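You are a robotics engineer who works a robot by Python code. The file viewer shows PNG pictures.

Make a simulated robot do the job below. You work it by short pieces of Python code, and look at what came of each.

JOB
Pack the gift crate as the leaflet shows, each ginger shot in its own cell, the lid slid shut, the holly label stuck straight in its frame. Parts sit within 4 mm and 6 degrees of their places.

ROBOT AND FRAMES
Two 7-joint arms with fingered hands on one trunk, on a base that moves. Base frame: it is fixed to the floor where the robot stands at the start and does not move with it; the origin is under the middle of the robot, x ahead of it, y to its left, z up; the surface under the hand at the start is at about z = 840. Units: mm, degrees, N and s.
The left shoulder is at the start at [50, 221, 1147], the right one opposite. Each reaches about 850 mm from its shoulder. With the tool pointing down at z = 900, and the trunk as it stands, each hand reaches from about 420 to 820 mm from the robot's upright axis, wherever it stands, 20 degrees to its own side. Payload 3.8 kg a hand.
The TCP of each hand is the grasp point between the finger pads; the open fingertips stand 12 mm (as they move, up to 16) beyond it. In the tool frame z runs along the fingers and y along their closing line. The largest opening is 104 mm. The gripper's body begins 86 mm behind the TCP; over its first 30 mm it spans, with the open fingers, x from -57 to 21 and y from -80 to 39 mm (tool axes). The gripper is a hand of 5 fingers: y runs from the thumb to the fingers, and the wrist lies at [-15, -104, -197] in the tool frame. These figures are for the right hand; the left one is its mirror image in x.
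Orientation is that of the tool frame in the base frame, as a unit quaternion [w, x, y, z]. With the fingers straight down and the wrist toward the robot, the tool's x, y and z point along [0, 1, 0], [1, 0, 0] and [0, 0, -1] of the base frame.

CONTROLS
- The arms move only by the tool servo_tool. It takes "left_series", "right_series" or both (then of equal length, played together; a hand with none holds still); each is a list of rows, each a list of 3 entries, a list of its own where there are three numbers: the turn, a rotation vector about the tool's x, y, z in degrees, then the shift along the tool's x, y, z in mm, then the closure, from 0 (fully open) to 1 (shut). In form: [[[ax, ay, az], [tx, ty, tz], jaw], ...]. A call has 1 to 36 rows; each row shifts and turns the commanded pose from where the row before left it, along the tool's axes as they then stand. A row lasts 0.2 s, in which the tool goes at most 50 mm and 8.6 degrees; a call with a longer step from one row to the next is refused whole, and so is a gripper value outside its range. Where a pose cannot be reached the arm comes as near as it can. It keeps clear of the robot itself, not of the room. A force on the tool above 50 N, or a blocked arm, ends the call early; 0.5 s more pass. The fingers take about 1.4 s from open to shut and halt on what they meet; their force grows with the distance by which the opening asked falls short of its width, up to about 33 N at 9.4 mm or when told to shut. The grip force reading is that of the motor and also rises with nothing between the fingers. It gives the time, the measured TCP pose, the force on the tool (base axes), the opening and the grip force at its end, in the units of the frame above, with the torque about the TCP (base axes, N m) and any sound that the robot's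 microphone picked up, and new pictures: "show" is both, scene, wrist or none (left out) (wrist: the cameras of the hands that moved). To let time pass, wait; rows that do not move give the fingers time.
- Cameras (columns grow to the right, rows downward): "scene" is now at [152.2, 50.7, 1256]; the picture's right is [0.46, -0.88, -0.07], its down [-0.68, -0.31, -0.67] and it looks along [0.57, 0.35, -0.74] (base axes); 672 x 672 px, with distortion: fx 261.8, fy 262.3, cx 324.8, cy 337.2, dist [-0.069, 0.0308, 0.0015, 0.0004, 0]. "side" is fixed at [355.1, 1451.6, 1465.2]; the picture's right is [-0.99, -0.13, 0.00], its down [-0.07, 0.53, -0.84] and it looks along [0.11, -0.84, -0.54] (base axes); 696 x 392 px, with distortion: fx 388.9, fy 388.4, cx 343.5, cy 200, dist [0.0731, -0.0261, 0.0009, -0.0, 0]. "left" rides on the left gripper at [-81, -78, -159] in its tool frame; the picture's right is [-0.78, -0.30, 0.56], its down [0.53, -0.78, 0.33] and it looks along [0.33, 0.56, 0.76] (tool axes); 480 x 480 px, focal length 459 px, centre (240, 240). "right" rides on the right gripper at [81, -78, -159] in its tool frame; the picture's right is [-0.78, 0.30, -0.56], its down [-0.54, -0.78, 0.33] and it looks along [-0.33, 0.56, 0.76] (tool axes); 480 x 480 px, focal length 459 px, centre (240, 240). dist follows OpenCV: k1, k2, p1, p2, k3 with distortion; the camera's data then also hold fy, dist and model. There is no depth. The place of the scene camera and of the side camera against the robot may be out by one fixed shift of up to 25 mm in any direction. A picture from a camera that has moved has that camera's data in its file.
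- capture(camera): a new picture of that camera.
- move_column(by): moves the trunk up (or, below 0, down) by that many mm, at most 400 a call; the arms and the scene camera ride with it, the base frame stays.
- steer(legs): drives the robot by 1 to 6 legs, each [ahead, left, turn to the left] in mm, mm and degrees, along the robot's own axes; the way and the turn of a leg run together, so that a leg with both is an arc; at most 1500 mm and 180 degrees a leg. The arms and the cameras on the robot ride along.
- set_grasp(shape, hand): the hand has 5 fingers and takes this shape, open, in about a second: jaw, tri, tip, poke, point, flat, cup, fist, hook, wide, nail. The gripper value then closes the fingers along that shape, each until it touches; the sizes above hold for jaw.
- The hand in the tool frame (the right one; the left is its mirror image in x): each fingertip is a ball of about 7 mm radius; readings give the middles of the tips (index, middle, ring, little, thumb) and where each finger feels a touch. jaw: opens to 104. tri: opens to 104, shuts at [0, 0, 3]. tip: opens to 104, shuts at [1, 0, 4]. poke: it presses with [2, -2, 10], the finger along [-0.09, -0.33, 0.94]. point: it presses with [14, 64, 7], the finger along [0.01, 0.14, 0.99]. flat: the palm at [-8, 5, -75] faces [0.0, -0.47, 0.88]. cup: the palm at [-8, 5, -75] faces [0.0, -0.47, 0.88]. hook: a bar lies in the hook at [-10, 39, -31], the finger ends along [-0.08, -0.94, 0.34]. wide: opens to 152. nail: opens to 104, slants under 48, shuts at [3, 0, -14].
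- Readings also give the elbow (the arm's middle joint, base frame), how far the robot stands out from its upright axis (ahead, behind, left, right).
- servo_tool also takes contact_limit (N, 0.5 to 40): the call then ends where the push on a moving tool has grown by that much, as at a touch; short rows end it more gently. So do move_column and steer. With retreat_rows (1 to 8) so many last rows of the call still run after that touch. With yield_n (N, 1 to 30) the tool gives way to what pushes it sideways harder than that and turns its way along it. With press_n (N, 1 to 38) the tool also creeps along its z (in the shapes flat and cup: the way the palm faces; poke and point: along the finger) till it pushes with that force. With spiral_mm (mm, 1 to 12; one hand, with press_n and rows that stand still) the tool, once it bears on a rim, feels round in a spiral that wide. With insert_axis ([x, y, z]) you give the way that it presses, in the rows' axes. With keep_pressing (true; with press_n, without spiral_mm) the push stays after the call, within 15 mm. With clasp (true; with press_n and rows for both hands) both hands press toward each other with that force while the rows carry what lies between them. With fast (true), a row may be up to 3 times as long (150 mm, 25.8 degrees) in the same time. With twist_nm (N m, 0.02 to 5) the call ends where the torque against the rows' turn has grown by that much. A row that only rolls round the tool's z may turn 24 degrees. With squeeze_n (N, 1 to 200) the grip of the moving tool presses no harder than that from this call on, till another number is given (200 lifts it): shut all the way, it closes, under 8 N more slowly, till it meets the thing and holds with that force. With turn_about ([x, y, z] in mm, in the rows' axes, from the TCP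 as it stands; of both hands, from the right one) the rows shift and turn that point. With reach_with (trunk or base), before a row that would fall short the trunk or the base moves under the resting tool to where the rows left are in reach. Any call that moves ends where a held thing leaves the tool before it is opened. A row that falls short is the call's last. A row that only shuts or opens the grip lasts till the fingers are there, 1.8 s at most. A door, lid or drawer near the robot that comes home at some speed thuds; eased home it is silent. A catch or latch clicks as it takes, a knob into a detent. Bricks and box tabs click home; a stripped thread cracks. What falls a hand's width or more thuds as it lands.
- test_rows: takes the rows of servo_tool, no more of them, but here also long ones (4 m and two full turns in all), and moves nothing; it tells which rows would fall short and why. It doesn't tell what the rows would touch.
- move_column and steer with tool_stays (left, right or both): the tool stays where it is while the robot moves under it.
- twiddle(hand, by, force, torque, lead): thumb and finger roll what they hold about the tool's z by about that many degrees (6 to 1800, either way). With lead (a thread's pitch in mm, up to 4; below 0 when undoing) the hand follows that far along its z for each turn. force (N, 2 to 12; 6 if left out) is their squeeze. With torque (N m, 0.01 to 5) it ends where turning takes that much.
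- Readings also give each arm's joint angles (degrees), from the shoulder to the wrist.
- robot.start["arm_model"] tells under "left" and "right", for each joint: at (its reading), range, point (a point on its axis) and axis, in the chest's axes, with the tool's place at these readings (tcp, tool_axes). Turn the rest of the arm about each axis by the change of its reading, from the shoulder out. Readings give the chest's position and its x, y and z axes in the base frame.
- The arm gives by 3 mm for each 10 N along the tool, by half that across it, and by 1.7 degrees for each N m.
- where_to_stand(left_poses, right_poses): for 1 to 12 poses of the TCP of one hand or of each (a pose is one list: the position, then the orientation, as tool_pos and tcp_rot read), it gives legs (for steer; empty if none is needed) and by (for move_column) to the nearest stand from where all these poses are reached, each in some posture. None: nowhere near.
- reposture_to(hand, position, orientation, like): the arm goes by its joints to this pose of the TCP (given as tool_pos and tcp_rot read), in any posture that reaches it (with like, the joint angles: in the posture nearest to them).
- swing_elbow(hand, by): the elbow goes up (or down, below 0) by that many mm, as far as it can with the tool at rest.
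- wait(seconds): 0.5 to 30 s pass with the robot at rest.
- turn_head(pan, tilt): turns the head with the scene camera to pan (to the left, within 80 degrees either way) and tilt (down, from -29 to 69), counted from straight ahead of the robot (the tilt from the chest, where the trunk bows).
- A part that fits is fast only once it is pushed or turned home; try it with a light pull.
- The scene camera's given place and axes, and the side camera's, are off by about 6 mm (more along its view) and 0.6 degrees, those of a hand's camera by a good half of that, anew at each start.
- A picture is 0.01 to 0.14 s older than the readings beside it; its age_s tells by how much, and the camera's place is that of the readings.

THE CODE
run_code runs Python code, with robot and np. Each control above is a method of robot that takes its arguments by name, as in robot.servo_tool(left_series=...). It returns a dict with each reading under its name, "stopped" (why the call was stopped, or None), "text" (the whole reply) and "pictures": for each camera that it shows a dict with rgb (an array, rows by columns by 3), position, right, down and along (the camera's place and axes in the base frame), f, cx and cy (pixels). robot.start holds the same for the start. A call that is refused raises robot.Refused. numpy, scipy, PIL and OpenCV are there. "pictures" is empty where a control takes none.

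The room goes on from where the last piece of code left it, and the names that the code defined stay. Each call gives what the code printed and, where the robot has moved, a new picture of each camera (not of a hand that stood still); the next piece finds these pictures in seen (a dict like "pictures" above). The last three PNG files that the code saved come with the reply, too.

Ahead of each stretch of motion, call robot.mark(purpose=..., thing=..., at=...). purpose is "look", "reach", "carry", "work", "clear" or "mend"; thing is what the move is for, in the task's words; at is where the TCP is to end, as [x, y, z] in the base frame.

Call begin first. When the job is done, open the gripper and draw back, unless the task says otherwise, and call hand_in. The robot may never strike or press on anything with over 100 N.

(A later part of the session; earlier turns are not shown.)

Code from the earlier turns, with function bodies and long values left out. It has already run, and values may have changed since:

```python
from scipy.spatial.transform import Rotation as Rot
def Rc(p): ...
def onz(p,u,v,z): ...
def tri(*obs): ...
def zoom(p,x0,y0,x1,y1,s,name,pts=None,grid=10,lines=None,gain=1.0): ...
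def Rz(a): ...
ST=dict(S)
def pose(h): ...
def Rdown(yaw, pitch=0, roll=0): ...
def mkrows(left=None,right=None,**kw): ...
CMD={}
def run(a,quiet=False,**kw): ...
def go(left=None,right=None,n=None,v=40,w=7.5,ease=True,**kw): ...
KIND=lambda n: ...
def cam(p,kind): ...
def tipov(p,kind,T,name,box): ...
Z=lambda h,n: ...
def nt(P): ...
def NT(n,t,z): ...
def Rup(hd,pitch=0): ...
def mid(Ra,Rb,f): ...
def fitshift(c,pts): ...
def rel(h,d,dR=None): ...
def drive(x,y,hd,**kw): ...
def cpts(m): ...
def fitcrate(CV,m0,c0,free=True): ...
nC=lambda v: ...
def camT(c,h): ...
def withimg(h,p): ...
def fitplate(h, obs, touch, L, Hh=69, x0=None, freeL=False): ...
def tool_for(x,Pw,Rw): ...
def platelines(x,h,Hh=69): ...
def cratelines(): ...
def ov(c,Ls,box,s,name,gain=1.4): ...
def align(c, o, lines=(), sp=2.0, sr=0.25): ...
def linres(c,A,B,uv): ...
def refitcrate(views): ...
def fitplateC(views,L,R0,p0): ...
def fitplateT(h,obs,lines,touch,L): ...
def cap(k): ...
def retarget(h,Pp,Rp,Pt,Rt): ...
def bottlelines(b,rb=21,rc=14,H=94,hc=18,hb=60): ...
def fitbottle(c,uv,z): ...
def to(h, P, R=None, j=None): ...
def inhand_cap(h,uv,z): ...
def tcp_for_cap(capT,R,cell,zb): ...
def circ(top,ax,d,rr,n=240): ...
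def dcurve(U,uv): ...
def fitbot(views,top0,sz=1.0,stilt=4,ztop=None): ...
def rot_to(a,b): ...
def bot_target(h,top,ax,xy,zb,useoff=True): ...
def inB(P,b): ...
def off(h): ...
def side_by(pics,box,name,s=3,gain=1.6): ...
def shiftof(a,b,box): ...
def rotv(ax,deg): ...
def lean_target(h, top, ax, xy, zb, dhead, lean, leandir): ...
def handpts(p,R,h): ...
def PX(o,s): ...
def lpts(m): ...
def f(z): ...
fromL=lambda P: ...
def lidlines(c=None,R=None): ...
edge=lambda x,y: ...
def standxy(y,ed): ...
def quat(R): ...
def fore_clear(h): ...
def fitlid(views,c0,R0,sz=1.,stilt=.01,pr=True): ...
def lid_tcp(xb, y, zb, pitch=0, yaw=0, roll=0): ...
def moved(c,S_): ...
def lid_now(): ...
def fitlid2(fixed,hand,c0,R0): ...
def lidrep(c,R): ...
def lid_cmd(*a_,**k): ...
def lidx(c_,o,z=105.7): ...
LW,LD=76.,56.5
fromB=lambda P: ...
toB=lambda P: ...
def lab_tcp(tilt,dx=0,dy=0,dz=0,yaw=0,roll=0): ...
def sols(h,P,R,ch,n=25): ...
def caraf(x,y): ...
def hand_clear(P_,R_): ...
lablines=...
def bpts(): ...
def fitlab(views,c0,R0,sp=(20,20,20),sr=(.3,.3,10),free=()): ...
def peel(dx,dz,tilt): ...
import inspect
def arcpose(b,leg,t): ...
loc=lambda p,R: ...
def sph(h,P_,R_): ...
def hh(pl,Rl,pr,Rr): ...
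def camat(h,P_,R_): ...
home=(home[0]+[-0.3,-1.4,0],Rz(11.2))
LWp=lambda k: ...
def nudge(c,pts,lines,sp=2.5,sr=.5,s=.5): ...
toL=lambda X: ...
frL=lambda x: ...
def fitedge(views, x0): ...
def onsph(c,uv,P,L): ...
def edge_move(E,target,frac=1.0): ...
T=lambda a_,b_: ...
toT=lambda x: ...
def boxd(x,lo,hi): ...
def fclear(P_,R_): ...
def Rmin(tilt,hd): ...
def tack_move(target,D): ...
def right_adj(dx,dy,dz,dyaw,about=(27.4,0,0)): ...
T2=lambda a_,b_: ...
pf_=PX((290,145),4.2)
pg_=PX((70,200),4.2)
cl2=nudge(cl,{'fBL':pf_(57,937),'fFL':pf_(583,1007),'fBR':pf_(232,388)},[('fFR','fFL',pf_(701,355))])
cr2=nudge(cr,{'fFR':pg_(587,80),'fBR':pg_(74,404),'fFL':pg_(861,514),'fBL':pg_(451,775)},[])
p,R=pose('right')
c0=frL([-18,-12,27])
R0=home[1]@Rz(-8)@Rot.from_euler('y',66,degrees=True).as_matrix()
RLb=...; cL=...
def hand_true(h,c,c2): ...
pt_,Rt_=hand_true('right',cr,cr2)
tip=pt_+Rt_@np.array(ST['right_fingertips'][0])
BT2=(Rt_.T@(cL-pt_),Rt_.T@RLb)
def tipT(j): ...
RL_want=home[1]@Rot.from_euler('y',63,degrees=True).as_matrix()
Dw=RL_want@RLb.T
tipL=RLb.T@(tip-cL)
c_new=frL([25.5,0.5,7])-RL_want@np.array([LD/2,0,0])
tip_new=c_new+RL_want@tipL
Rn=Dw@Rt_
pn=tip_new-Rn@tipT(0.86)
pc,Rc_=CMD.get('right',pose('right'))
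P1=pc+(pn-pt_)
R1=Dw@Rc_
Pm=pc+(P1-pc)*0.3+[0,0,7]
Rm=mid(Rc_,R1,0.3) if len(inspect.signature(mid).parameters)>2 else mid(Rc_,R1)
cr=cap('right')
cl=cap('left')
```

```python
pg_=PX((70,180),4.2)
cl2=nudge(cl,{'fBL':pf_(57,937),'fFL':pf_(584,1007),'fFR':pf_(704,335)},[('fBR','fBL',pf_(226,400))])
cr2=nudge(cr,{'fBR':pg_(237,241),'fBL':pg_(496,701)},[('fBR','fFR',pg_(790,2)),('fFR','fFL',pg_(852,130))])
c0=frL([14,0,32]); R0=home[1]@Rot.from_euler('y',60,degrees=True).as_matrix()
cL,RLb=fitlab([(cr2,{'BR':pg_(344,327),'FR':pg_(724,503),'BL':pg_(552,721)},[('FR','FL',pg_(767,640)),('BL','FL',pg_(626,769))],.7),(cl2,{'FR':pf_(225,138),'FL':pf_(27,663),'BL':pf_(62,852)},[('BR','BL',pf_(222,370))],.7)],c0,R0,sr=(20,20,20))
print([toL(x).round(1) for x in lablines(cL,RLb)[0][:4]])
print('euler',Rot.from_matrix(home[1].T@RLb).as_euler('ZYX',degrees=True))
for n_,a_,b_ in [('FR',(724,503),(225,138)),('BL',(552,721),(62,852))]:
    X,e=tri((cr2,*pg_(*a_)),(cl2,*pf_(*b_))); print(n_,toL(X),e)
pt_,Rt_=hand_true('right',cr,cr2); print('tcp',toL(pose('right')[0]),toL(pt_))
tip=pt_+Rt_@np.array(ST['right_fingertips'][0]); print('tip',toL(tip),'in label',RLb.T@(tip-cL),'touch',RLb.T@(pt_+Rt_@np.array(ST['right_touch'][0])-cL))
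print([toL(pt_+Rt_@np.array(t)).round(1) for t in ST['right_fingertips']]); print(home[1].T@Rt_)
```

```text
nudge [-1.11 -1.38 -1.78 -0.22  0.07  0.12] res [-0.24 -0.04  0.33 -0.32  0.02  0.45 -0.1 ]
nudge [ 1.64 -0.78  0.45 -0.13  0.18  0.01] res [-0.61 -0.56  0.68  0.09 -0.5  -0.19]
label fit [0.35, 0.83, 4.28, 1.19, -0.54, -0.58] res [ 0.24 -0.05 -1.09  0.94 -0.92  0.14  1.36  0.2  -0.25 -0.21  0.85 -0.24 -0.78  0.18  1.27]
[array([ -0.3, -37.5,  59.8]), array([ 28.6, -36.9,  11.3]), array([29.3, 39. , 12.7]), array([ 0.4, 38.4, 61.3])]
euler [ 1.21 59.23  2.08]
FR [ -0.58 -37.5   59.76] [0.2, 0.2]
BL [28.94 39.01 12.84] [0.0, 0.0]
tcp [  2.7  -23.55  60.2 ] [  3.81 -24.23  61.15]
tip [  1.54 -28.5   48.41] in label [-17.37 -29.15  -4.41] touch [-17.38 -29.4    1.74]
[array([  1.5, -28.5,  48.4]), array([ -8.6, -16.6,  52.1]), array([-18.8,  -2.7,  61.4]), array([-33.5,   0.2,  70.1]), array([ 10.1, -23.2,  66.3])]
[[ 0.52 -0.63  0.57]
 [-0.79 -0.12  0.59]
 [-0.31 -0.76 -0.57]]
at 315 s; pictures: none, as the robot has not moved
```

```python
ancL=np.array([-17.4,-29.2,0]); anc=cL+RLb@ancL; print(toL(anc))
ancT=Rt_.T@(anc-pt_)
pc,Rc_=CMD['right']; OFF=pc-pt_; Rt0=Rt_.copy(); Rc0=Rc_.copy()
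def anc_pose(target,dp=0,dyaw=0,droll=0):
    Dw=home[1]@Rz(dyaw)@Rot.from_euler('y',dp,degrees=True).as_matrix()@Rot.from_euler('x',droll,degrees=True).as_matrix()@home[1].T
    return frL(target)-Dw@Rt0@ancT+OFF,Dw@Rc0
y0=toL(anc)[1]-0.9
WP=[(*anc_pose([5.2,y0,39.5],0,0.3,-.5),0.86),(*anc_pose([0,y0,34.6],2,0.3,-.5),0.86),(*anc_pose([-4.7,y0,29],5,0.3,-.5),0.86)]
for w_ in WP+[anc_pose([-9,y0,19],12,0.3,-.5)]: print(fclear(w_[0]-OFF,w_[1]))
robot.mark(purpose='carry',thing='holly label',at=anc_pose([-9,y0,19],12)[0].round().tolist())
r=go(right=WP,n=7,contact_limit=3)
print(ST['right_fingertips'])
cr=cap('right'); cl=cap('left')
zoom(cl,290,145,480,400,4.2,'a.png',gain=1.7)
zoom(cr,70,180,310,400,4.2,'b.png',gain=1.6)
```

```text
[  5.31 -28.63  50.69]
{'lid': np.float64(24.2), 'knob': np.float64(28.6), 'rim': np.float64(19.6)}
{'lid': np.float64(19.9), 'knob': np.float64(23.1), 'rim': np.float64(15.8)}
{'lid': np.float64(15.1), 'knob': np.float64(17.5), 'rim': np.float64(12.0)}
{'lid': np.float64(7.2), 'knob': np.float64(11.5), 'rim': np.float64(6.2)}
t 317.1 stopped None base [-58.1, -102.9, 8.7] chest [-74.7, -104.0, 1254.4]
right [480.5, -35.7, 991.5] yaw -157.8 z [0.39, 0.681, -0.619] F [0.1, -0.2, -0.1] w 16.1 g 0.1 q [71.6, 29.3, -70.2, 83.4, 86.7, -79.7, -163.8] el [267.3, -395.2, 1166.6]
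   right_touch [[7.6, 8.1, 4.3], None, None, None, None]
   right joints allow a turn about the tool's z of [210.0, -140.0]
[[6.0, 14.1, 2.8], [-10.7, 14.0, 3.8], [-28.9, 15.3, 0.5], [-42.8, 17.2, -12.1], [0.2, -15.3, 3.4]]
at 317 s; pictures: scene, right, side, a.png, b.png
```

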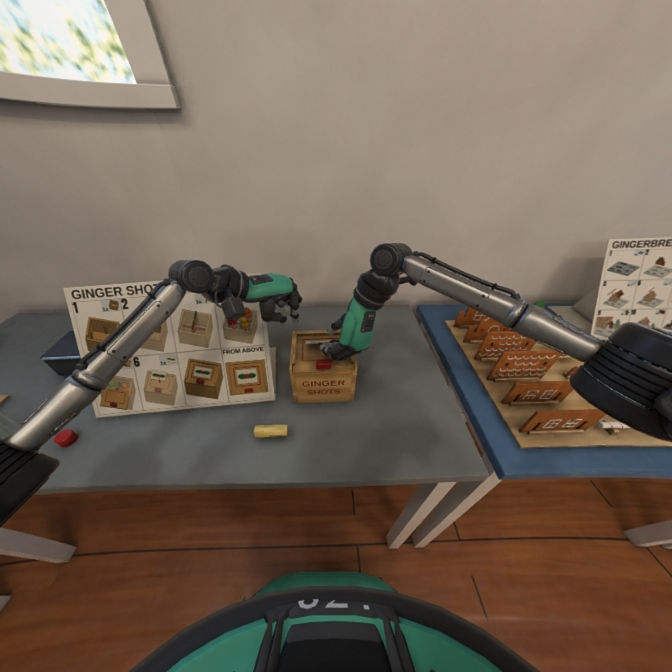

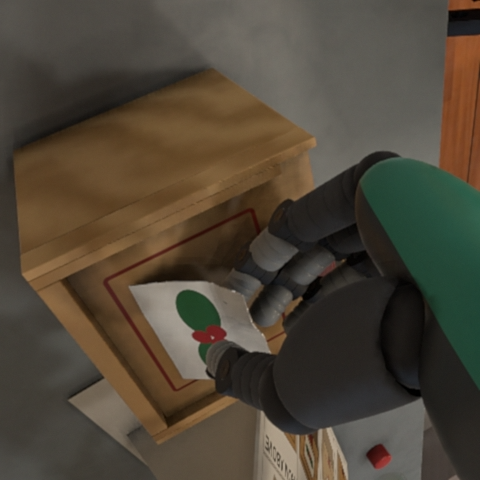

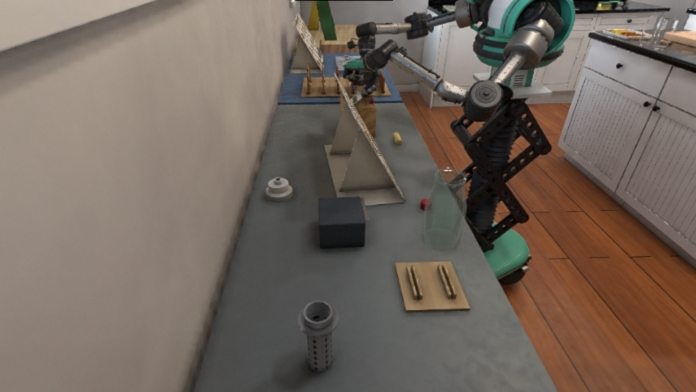

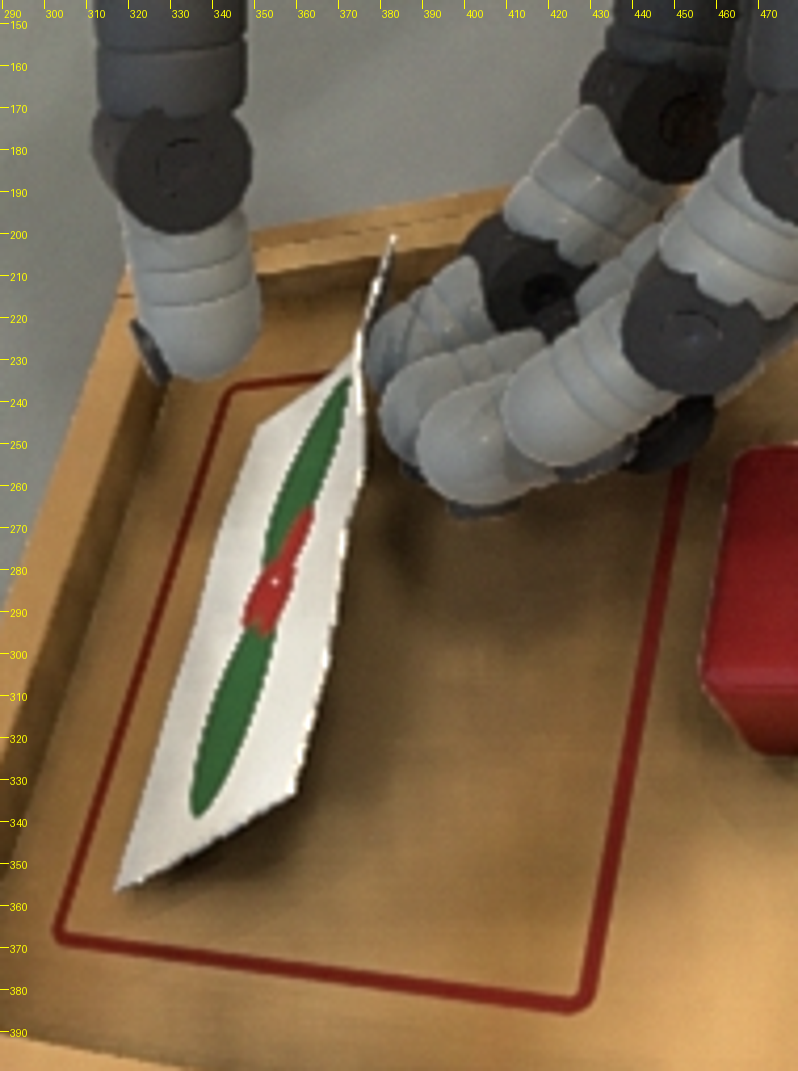

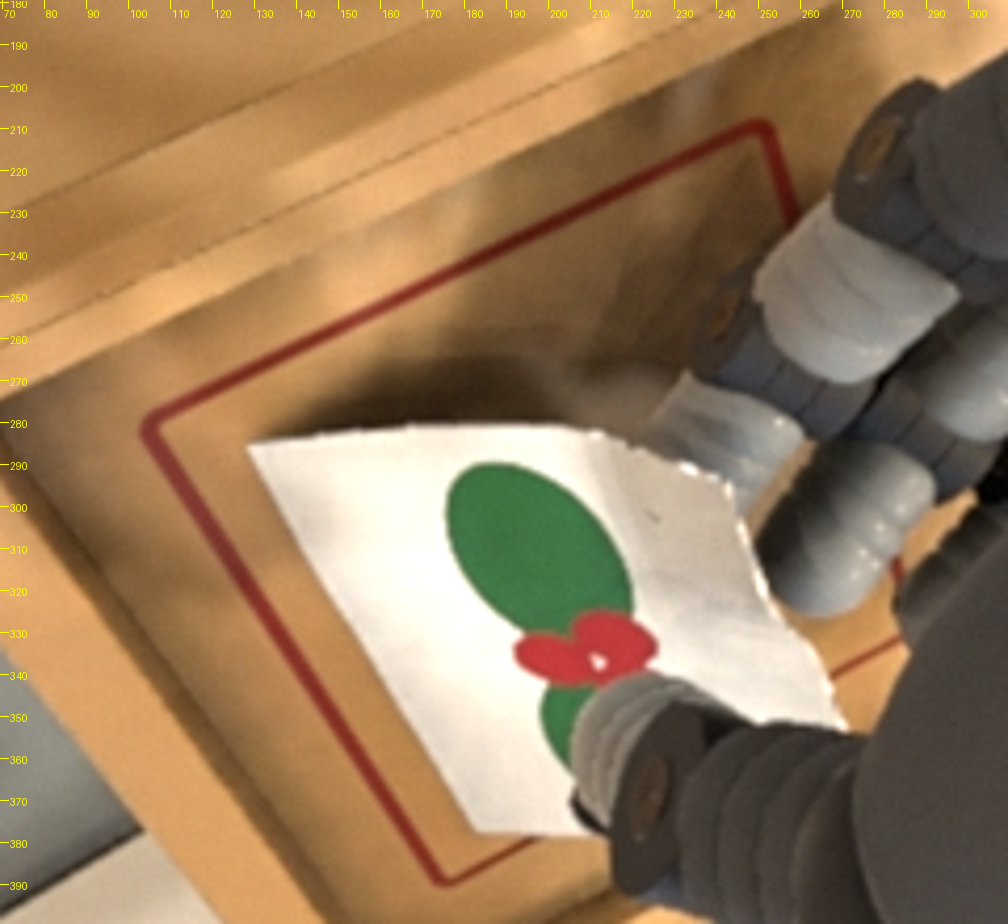

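```python
cl2=nudge(cl,{'fBL':pf_(57,937),'fFL':pf_(584,1007),'fBR':pf_(232,388)},[('fFR','fFL',pf_(681,470))])
cr2=nudge(cr,{'fBR':pg_(148,428),'fBL':pg_(444,884),'fFR':pg_(763,123)},[('fBL','fFL',pg_(860,664)),('fFR','fFL',pg_(896,568))])
def TT(a_,b_,pa_=None,pb_=None):
    X,e=tri((cr2,*(pa_ or pg_)(*a_)),(cl2,*(pb_ or pf_)(*b_))); return toL(X).round(1),e
print('BR',TT((245,445),(257,426)),'BL',TT((477,832),(112,892)),'FR',TT((729,482),(395,233)),'kink',TT((585,430),(352,352)))
print('berry hl',TT((598,661),(275,581)))
for z in (0.3,): print([toL(onz(c_,*uv,home[0][2]+z)).round(1) for c_,uv in((cr2,pg_(245,445)),(cr2,pg_(360,645)),(cr2,pg_(477,832)),(cl2,pf_(257,426)),(cl2,pf_(205,580)),(cl2,pf_(112,892)))])
print('FL',onsph(cl2,pf_(297,792),frL([29,39,.3]),LD)[0])
pt_,Rt_=hand_true('right',cr,cr2); print('anc',toL(pt_+Rt_@ancT),[toL(pt_+Rt_@np.array(t)).round(1) for t in ST['right_fingertips']])
```

```text
nudge [-1.24 -1.48 -1.54 -0.29  0.02 -0.01] res [-0.03 -0.53  0.21 -0.07 -0.56  0.63  0.34]
nudge [ 1.02 -0.18  0.14 -0.01 -0.05 -0.06] res [-0.71 -0.87  0.82  0.89  0.35  1.08  1.2   0.19]
BR (array([ 28.7, -37.8,   0.3]), [0.2, 0.2]) BL (array([29.1, 38.7,  0.2]), [0.2, 0.2]) FR (array([-12.4, -37.9,  37.4]), [0.2, 0.2]) kink (array([ -1.2, -34.2,  19.9]), [2.7, 2.7])
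berry hl (array([ 5.6,  0.6, 16.6]), [0.3, 0.3])
[array([ 28.6, -38. ,   0.3]), array([29.2, -3. ,  0.3]), array([28.9, 38.4,  0.3]), array([ 28.9, -37.8,   0.3]), array([ 29.7, -10.3,   0.3]), array([29.2, 38.8,  0.3])]
FL [-16.75  38.37  33.44]
anc [ -5.58 -27.68  28.91] [array([-11.6, -28.2,  25.7]), array([-19.4, -14.3,  30.8]), array([-31.1,  -2. ,  38.2]), array([-45.9,   1.3,  49.4]), array([  6.2, -19.3,  48.1])]
at 317 s; pictures: none, as the robot has not moved
```

```python
WP=[(*anc_pose([-7.0,y0,23],9.5,0.3,-.5),0.86),(*anc_pose([-8.6,y0,17],14,0.3,-.5),0.86)]
print([fclear(w_[0]-OFF,w_[1]) for w_ in WP])
a=mkrows(right=WP,n=5); t=robot.test_rows(**a); print(t['text'][:300])
if t['text'].startswith('every row'):
    r=run(a,contact_limit=2.5)
    print(ST['right_fingertips'])
    cr=cap('right'); cl=cap('left')
    zoom(cl,290,145,480,400,4.2,'a.png',gain=1.7)
    zoom(cr,70,200,310,420,4.2,'b.png',gain=1.5)
```

```text
[{'lid': np.float64(10.4), 'knob': np.float64(14.0), 'rim': np.float64(8.7)}, {'lid': np.float64(5.8), 'knob': np.float64(11.2), 'rim': np.float64(5.3)}]
every row is in reach
right fingertips at the last pose, as now bent (base frame): [[474.0, -43.0, 965.0], [464.0, -31.0, 972.0], [452.0, -22.0, 981.0], [438.0, -20.0, 994.0], [492.0, -31.0, 985.0]]
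t 318.8 stopped None base [-58.1, -102.9, 8.7] chest [-74.6, -103.9, 1254.4]
right [480.3, -36.2, 979.5] yaw -158.7 z [0.291, 0.66, -0.693] F [0.4, 0.0, 0.0] w 14.3 g 0.0 q [72.5, 24.2, -69.9, 73.1, 91.8, -86.2, -166.4] el [274.9, -372.9, 1165.5]
   right_touch [[7.8, 9.1, 4.8], None, None, None, None]
   right joints allow a turn about the tool's z of [200.0, -10.0]
[[6.2, 15.2, 3.8], [-10.7, 14.0, 3.8], [-28.9, 15.3, 0.5], [-42.8, 17.2, -12.1], [0.2, -15.3, 3.4]]
at 319 s; pictures: scene, right, side, a.png, b.png
```

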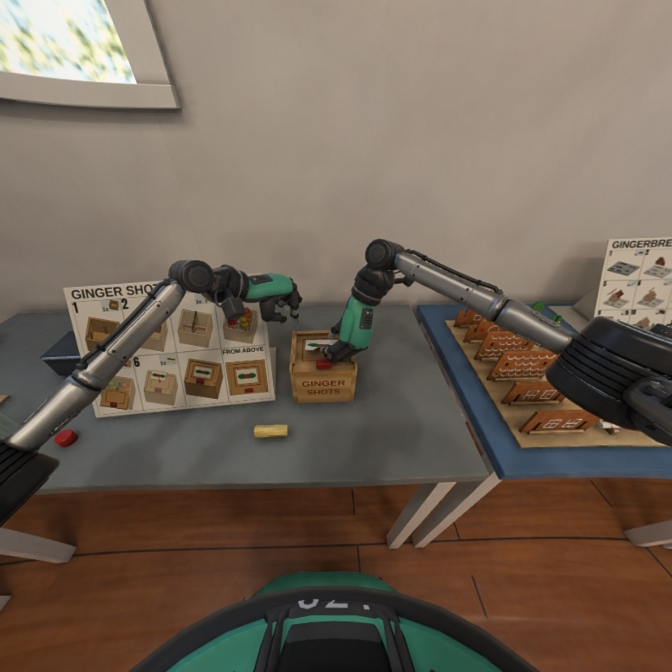

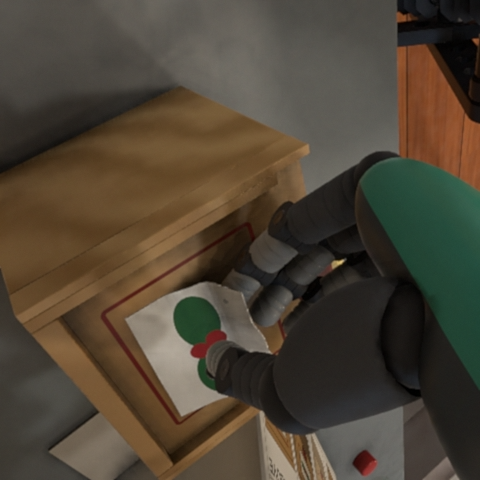

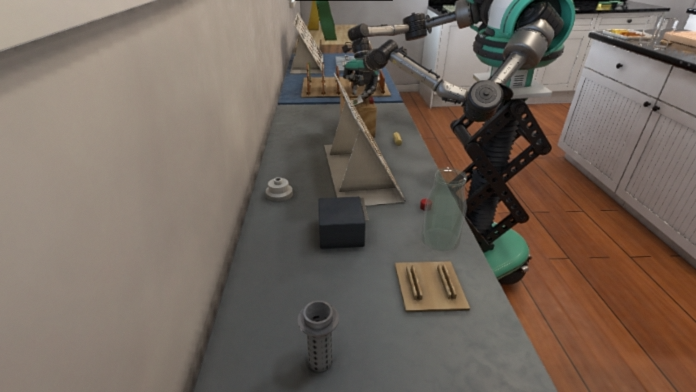

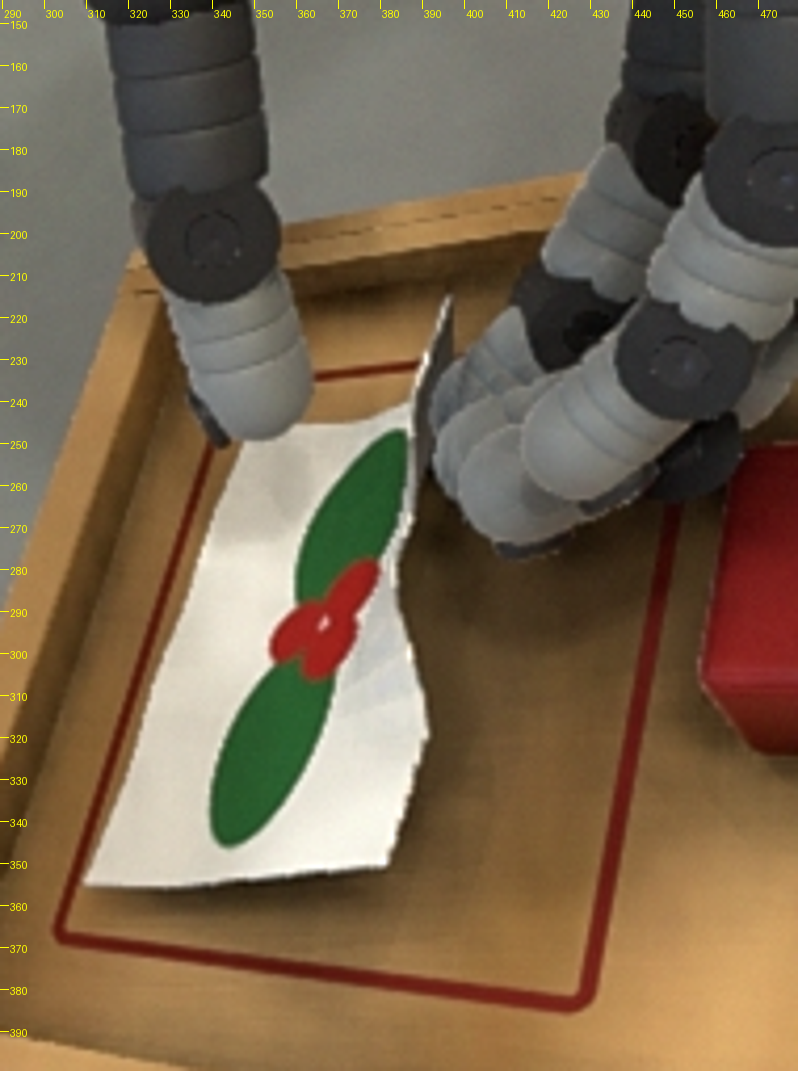

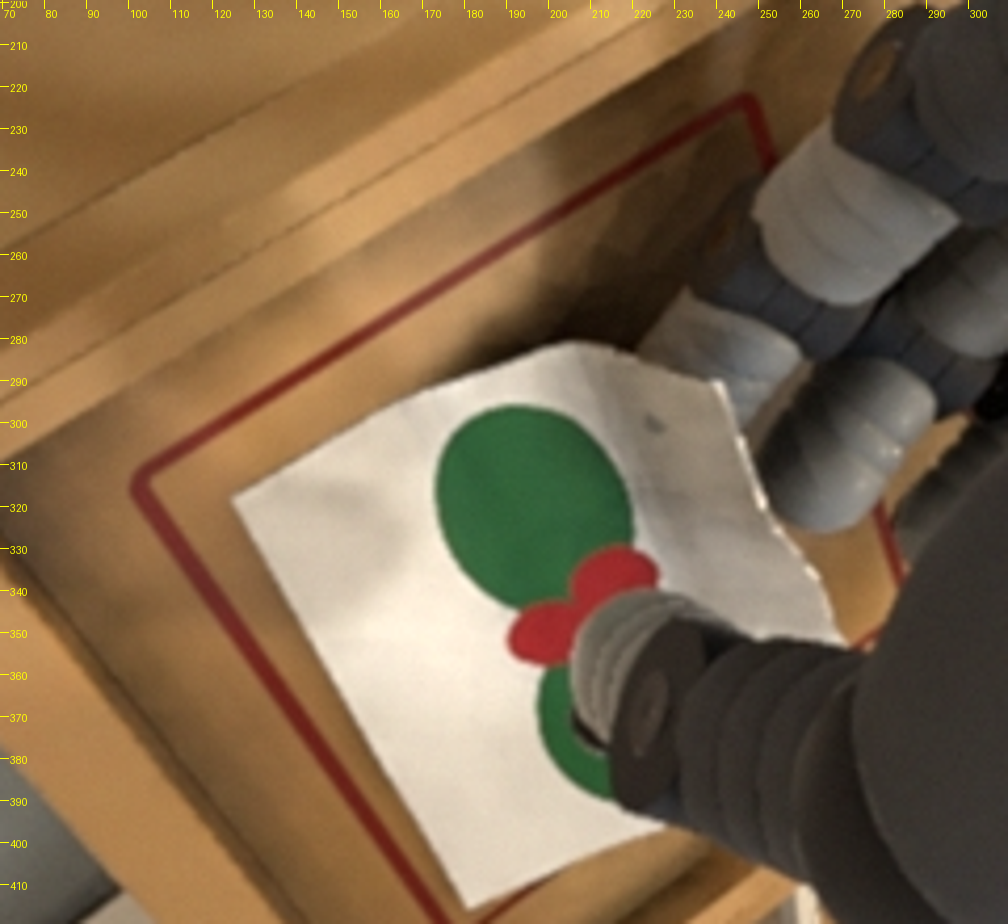

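```python
pg_=PX((70,200),4.2)
cl2=nudge(cl,{'fBL':pf_(57,937),'fFL':pf_(584,1007)},[('fFR','fFL',pf_(673,515)),('fBR','fFR',pf_(330,376)),('fBR','fBL',pf_(210,455))])
cr2=nudge(cr,{'fBR':pg_(137,482),'fFR':pg_(747,98)},[('fBR','fBL',pg_(440,918)),('fBL','fFL',pg_(870,636)),('fFR','fFL',pg_(897,560))])
print('BL',TT((469,910),(81,884)),'FR',TT((722,381),(451,294)),'berry hl')
for z in (0.3,2): print([toL(onz(c_,*uv,home[0][2]+z)).round(1) for c_,uv in((cr2,pg_(230,500)),(cr2,pg_(345,700)),(cr2,pg_(469,910)),(cr2,pg_(400,401)),(cl2,pf_(243,440)),(cl2,pf_(180,620)),(cl2,pf_(81,884)),(cl2,pf_(185,887)),(cl2,pf_(340,424)))])
print('FL',onsph(cl2,pf_(388,866),frL([32,39,1]),LD-.5)[0])
print('leaftips',TT((470,420),(403,431)))
pt_,Rt_=hand_true('right',cr,cr2); print('anc',toL(pt_+Rt_@ancT),[toL(pt_+Rt_@np.array(t)).round(1) for t in ST['right_fingertips']])
```

```text
nudge [-1.07 -1.73 -1.74 -0.3   0.04  0.06] res [-0.18 -0.42  0.36 -0.16  0.1  -0.77 -0.41]
nudge [ 0.84  0.84 -0.65  0.07 -0.01  0.07] res [-0.49  0.12  0.4  -0.12  0.93 -0.39 -0.95]
BL (array([33. , 38.8,  2.1]), [0.1, 0.1]) FR (array([-14.1, -37.7,  24.3]), [0.3, 0.3]) berry hl
[array([ 29.9, -37.6,   0.3]), array([31.3, -3.8,  0.3]), array([33. , 41.3,  0.3]), array([ 10.7, -36.5,   0.3]), array([ 30.5, -35.2,   0.3]), array([31.8, -3.5,  0.3]), array([34.5, 38.1,  0.3]), array([18.1, 37. ,  0.3]), array([ 14.4, -36.6,   0.3])]
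[array([ 29.8, -39.2,   2. ]), array([31.3, -5.7,  2. ]), array([32.9, 38.9,  2. ]), array([ 10.9, -38. ,   2. ]), array([ 29.1, -33.9,   2. ]), array([30.4, -2.5,  2. ]), array([33.2, 38.8,  2. ]), array([16.8, 37.7,  2. ]), array([ 13.2, -35.3,   2. ])]
FL [-20.91  39.87  19.31]
leaftips (array([  4.2, -32.2,   2.6]), [1.8, 1.8])
anc [ -7.63 -27.31  16.05] [array([-14.4, -27.6,  12.3]), array([-21., -14.,  20.]), array([-31.6,  -1.6,  28.9]), array([-44.5,   1.7,  42.2]), array([  6.9, -18.7,  33.1])]
at 319 s; pictures: none, as the robot has not moved
```

```python
print(ST['left_fingertips'])
tipLf=np.array(ST['left_fingertips'][0])
P1,R1=right_adj(-2.9,-0.4,0,1.2,about=(31.5,0,0))
RL=Rdown(-45,22,0)
def ltip(x,R_=None):   # TCP for the left index ball's bottom at frame point x
    R_=RL if R_ is None else R_
    return frL(np.array(x,float)+[0,0,7.2])-R_@tipLf
PL=ltip([18,27,22])
print(hh(PL,RL,P1,R1),hh(ltip([18,27,0]),RL,P1,R1))
a=mkrows(left=[(PL,RL,0)],right=[(P1,R1,0.86)],n=5)
t=robot.test_rows(**a); print(t['text'][:500])
if t['text'].startswith('every row'):
    robot.mark(purpose='reach',thing='holly label',at=ltip([18,27,0]).round().tolist())
    r=run(a)
    print(ST['left_fingertips'])
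    cr=cap('right'); cl=cap('left')
    zoom(cl,190,200,440,460,3.8,'a.png',gain=1.7)
    zoom(cr,70,200,330,480,3.6,'b.png',gain=1.5)
```

```text
[[-1.8, 0.7, 2.9], [9.0, -3.8, -47.0], [25.1, -7.5, -54.3], [37.4, -7.8, -62.0], [-5.6, -3.4, -40.6]]
18.387852524405993 13.014191806760657
every row is in reach
left fingertips at the last pose, as now bent (base frame): [[498.0, 15.0, 982.0], [489.0, 40.0, 1027.0], [496.0, 55.0, 1033.0], [502.0, 66.0, 1039.0], [480.0, 27.0, 1021.0]]
right fingertips at the last pose, as now bent (base frame): [[471.0, -45.0, 964.0], [461.0, -33.0, 972.0], [449.0, -24.0, 981.0], [435.0, -23.0, 994.0], [490.0, -32.0, 985.0]]
t 320.4 stopped None base [-58.1, -102.9, 8.7] chest [-74.5, -104.3, 1254.4]
left [497.9, 16.1, 985.1] yaw -45.0 z [0.262, -0.27, -0.927] F [0.1, 0.0, 0.5] w 0.0 g 0.1 q [40.2, 29.4, -37.5, 92.5, 66.0, -50.3, -23.4] el [92.4, 274.1, 1058.3]
right [477.3, -40.2, 977.0] yaw -157.7 z [0.278, 0.664, -0.694] F [0.5, -0.3, 0.5] w 14.1 g 0.1 q [72.2, 24.6, -69.9, 73.5, 91.9, -86.5, -167.3] el [273.8, -372.1, 1167.4]
   right_touch [[7.6, 7.6, 6.1], None, None, None, None]
   left joints allow a turn about the tool's z of [140.0, -150.0]
   right joints allow a turn about the tool's z of [200.0, -10.0]
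[[-1.8, 0.7, 2.9], [9.0, -3.8, -47.0], [25.1, -7.5, -54.3], [37.4, -7.8, -62.0], [-5.6, -3.4, -40.6]]
at 320 s; pictures: scene, left, side, a.png, b.png
```

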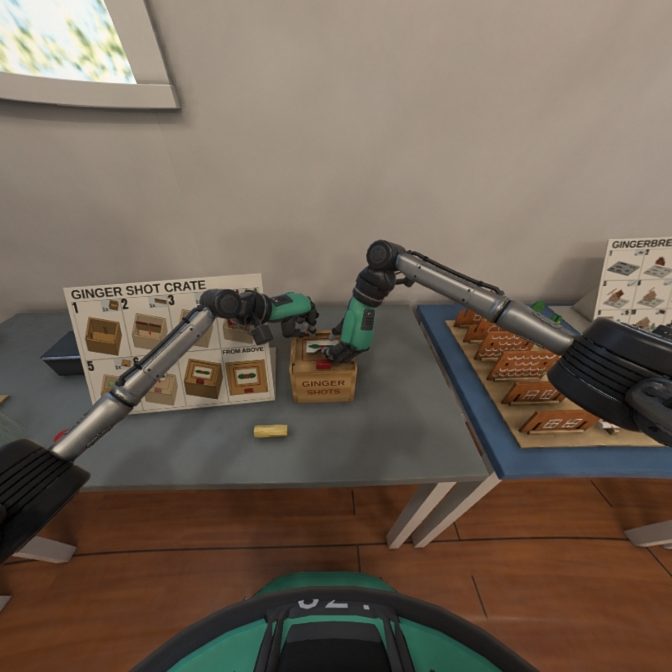

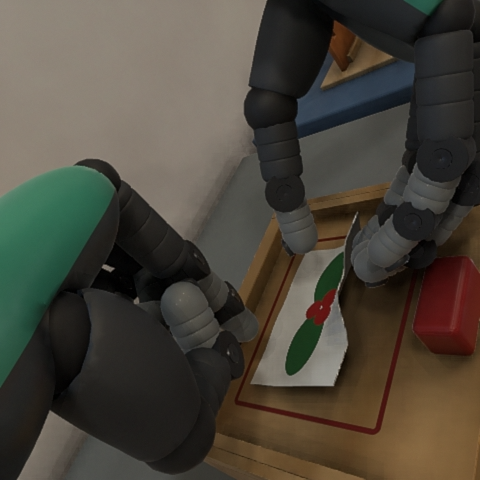

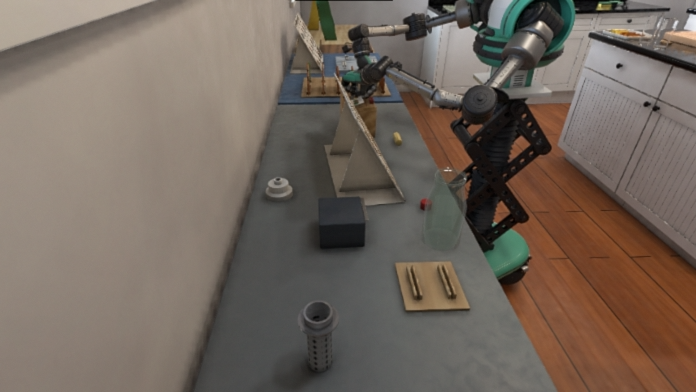

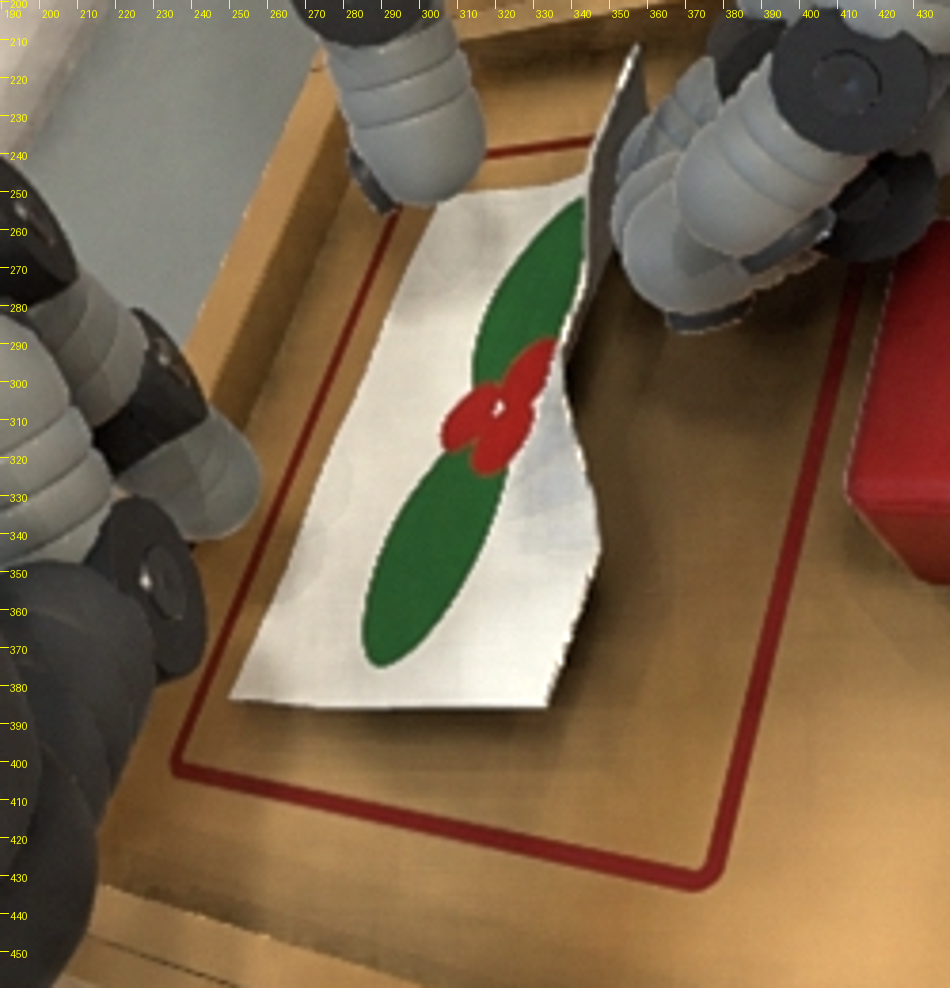

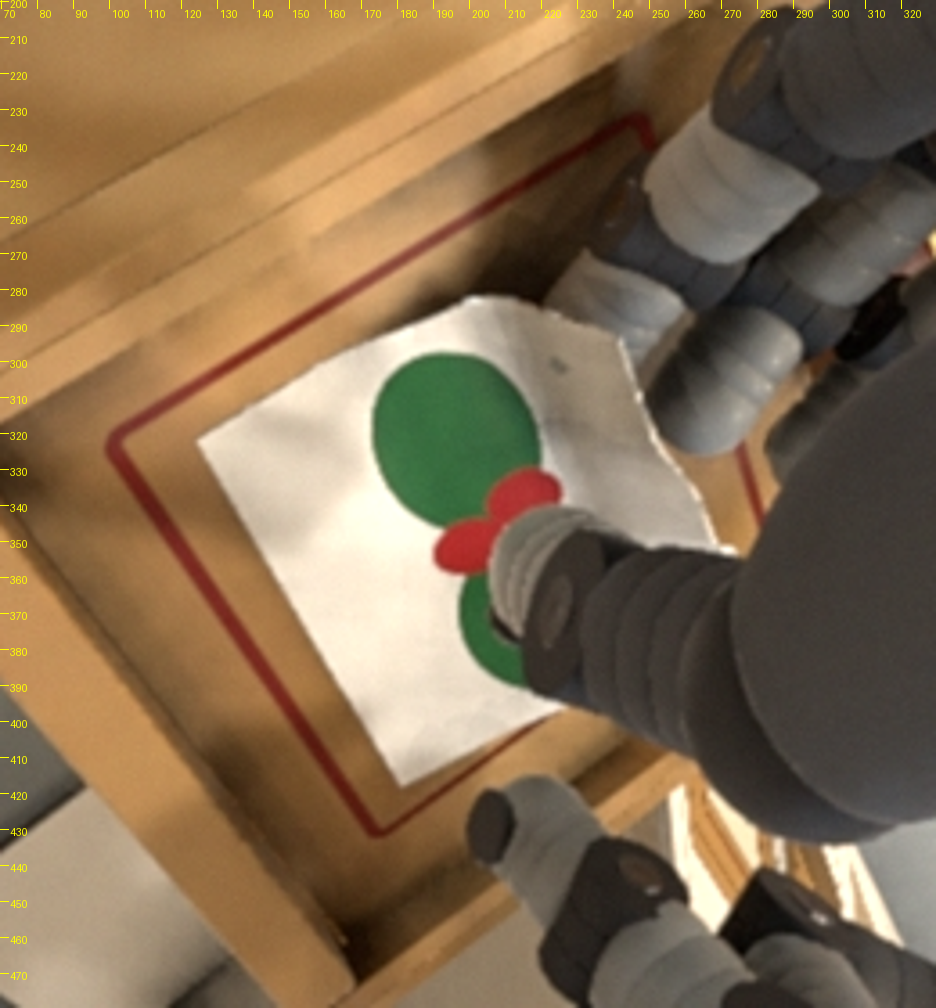

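```python
ph_=PX((190,200),3.8); pi_=PX((70,200),3.6)
cl2=nudge(cl,{'fBL':ph_(175,769),'fFL':ph_(708,887)},[('fFR','fFL',ph_(852,290)),('fBR','fFR',ph_(495,154)),('fBR','fFR',ph_(585,142)),('fBR','fBL',ph_(392,220))])
cr2=nudge(cr,{'fBR':pi_(112,444),'fFR':pi_(641,119),'fBL':pi_(376,835)},[('fFR','fFL',pi_(755,500))])
T3=lambda a_,b_:TT(a_,b_,pi_,ph_)
print('BL',T3((401,788),(228,699)),'FR',T3((620,338),(639,43)))
for z in (0.3,2): print([toL(onz(c_,*uv,home[0][2]+z)).round(1) for c_,uv in((cr2,pi_(196,441)),(cr2,pi_(295,610)),(cr2,pi_(401,788)),(cr2,pi_(340,355)),(cl2,ph_(437,205)),(cl2,ph_(340,430)),(cl2,ph_(228,699)),(cl2,ph_(335,708)))])
print('FL',onsph(cl2,ph_(547,707),frL([30,37.5,1]),LD-.5)[0])
print('ltip',T3((530,822),(215,490)),'DIP',T3((620,915),(150,410)),'nail end',toL(onz(cr2,*pi_(482,815),home[0][2]+25)))
pl_,Rl_=hand_true('left',cl,cl2); print(toL(pl_+Rl_@tipLf),toL(pose('left')[0]+pose('left')[1]@tipLf))
zoom(cr,180,395,290,480,9,'a.png',gain=1.8)
```

```text
nudge [-1.02 -2.16 -1.55 -0.6  -0.2   0.3 ] res [-0.78 -0.24  0.59 -0.31 -0.09 -0.27 -0.4   0.14]
nudge [ 0.82 -0.88 -1.87 -0.18  0.09 -0.2 ] res [-0.48 -0.5   0.11  0.24  1.    0.15 -0.64]
BL (array([29.8, 36.9,  1.8]), [0.0, 0.0]) FR (array([-16.4, -39.7,  22.9]), [0.1, 0.1])
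[array([ 28.4, -39.6,   0.3]), array([29.1, -5.9,  0.3]), array([29.9, 39.1,  0.3]), array([  9.5, -39.2,   0.3]), array([ 28.4, -37.5,   0.3]), array([30.1, -1.2,  0.3]), array([31.3, 36.4,  0.3]), array([14.3, 35.3,  0.3])]
[array([ 28.3, -41.2,   2. ]), array([29.1, -7.9,  2. ]), array([29.8, 36.6,  2. ]), array([  9.7, -40.7,   2. ]), array([ 26.6, -36.1,   2. ]), array([28.4, -0.2,  2. ]), array([29.5, 37. ,  2. ]), array([12.7, 35.9,  2. ])]
FL [-24.35  36.73  14.48]
ltip (array([17.9, 22.3, 27. ]), [0.4, 0.4]) DIP (array([14.4, 22.1, 43.7]), [1.3, 1.3]) nail end [22.73 18.15 25.  ]
[18.34 22.42 28.47] [19.24 22.2  30.49]
at 320 s; pictures: a.png
```

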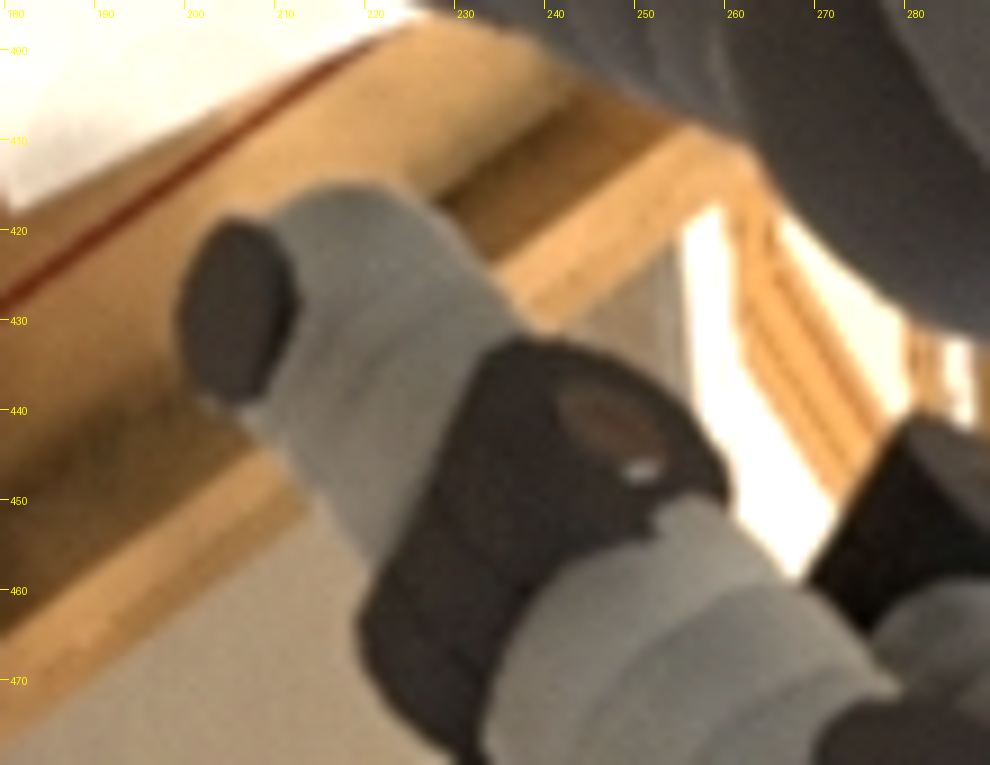

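```python
robot.mark(purpose='work',thing='holly label',at=ltip([17,26,0]).round().tolist())
PL,_=rel('left',home[1]@np.array([-1,3.5,-15.5]))
P1,R1=right_adj(0,1.8,0,0)
r=go(left=[(PL,RL,0)],right=[(P1,R1,0.86)],n=3)
r=run({'left_series':[[[0,0,0],[0,0,0],0]]*11},press_n=16,keep_pressing=True)
print(ST['left_fingertips'],toL(pose('left')[0]))
cr=cap('right'); cl=cap('left')
zoom(cl,190,170,440,430,3.8,'a.png',gain=1.7)
zoom(cr,70,200,330,480,3.6,'b.png',gain=1.5)
```

```text
t 321.4 stopped None base [-58.1, -102.9, 8.7] chest [-74.6, -104.0, 1254.4]
left [496.5, 18.9, 969.3] yaw -45.0 z [0.265, -0.271, -0.926] F [0.3, 0.4, -0.5] w 0.0 g 0.0 q [38.7, 29.5, -37.6, 91.6, 66.5, -48.7, -25.4] el [86.3, 272.8, 1053.8]
right [477.4, -36.0, 978.1] yaw -157.9 z [0.281, 0.663, -0.694] F [0.5, -0.6, -0.2] w 15.7 g 0.0 q [72.4, 24.2, -69.9, 73.1, 91.9, -86.6, -167.2] el [274.3, -371.1, 1167.3]
   right_touch [[7.9, 7.9, 3.4], None, None, None, None]
   left joints allow a turn about the tool's z of [140.0, -150.0]
   right joints allow a turn about the tool's z of [200.0, -10.0]
t 323.7 stopped None base [-58.1, -102.9, 8.7] chest [-74.6, -103.6, 1253.9]
left [498.1, 18.6, 961.8] yaw -45.0 z [0.276, -0.278, -0.92] F [-1.9, 0.2, 15.5] w 0.0 g 0.1 q [38.0, 29.0, -37.5, 90.1, 67.7, -47.0, -27.7] el [81.9, 270.4, 1050.3]
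   left_mean force [-1.41, 0.24, 12.04]
   left_still pressing with 16
   left_touch [[-4.4, 3.1, 10.4], None, None, None, None]
   right_mean force [0.44, 0.37, 0.02]
   left joints allow a turn about the tool's z of [140.0, -140.0]
[[-1.8, -0.1, 2.8], [9.0, -3.8, -47.0], [25.1, -7.5, -54.3], [37.4, -7.8, -62.0], [-5.6, -3.4, -40.6]] [20.47 27.07  9.6 ]
at 324 s; pictures: scene, left, side, a.png, b.png
```

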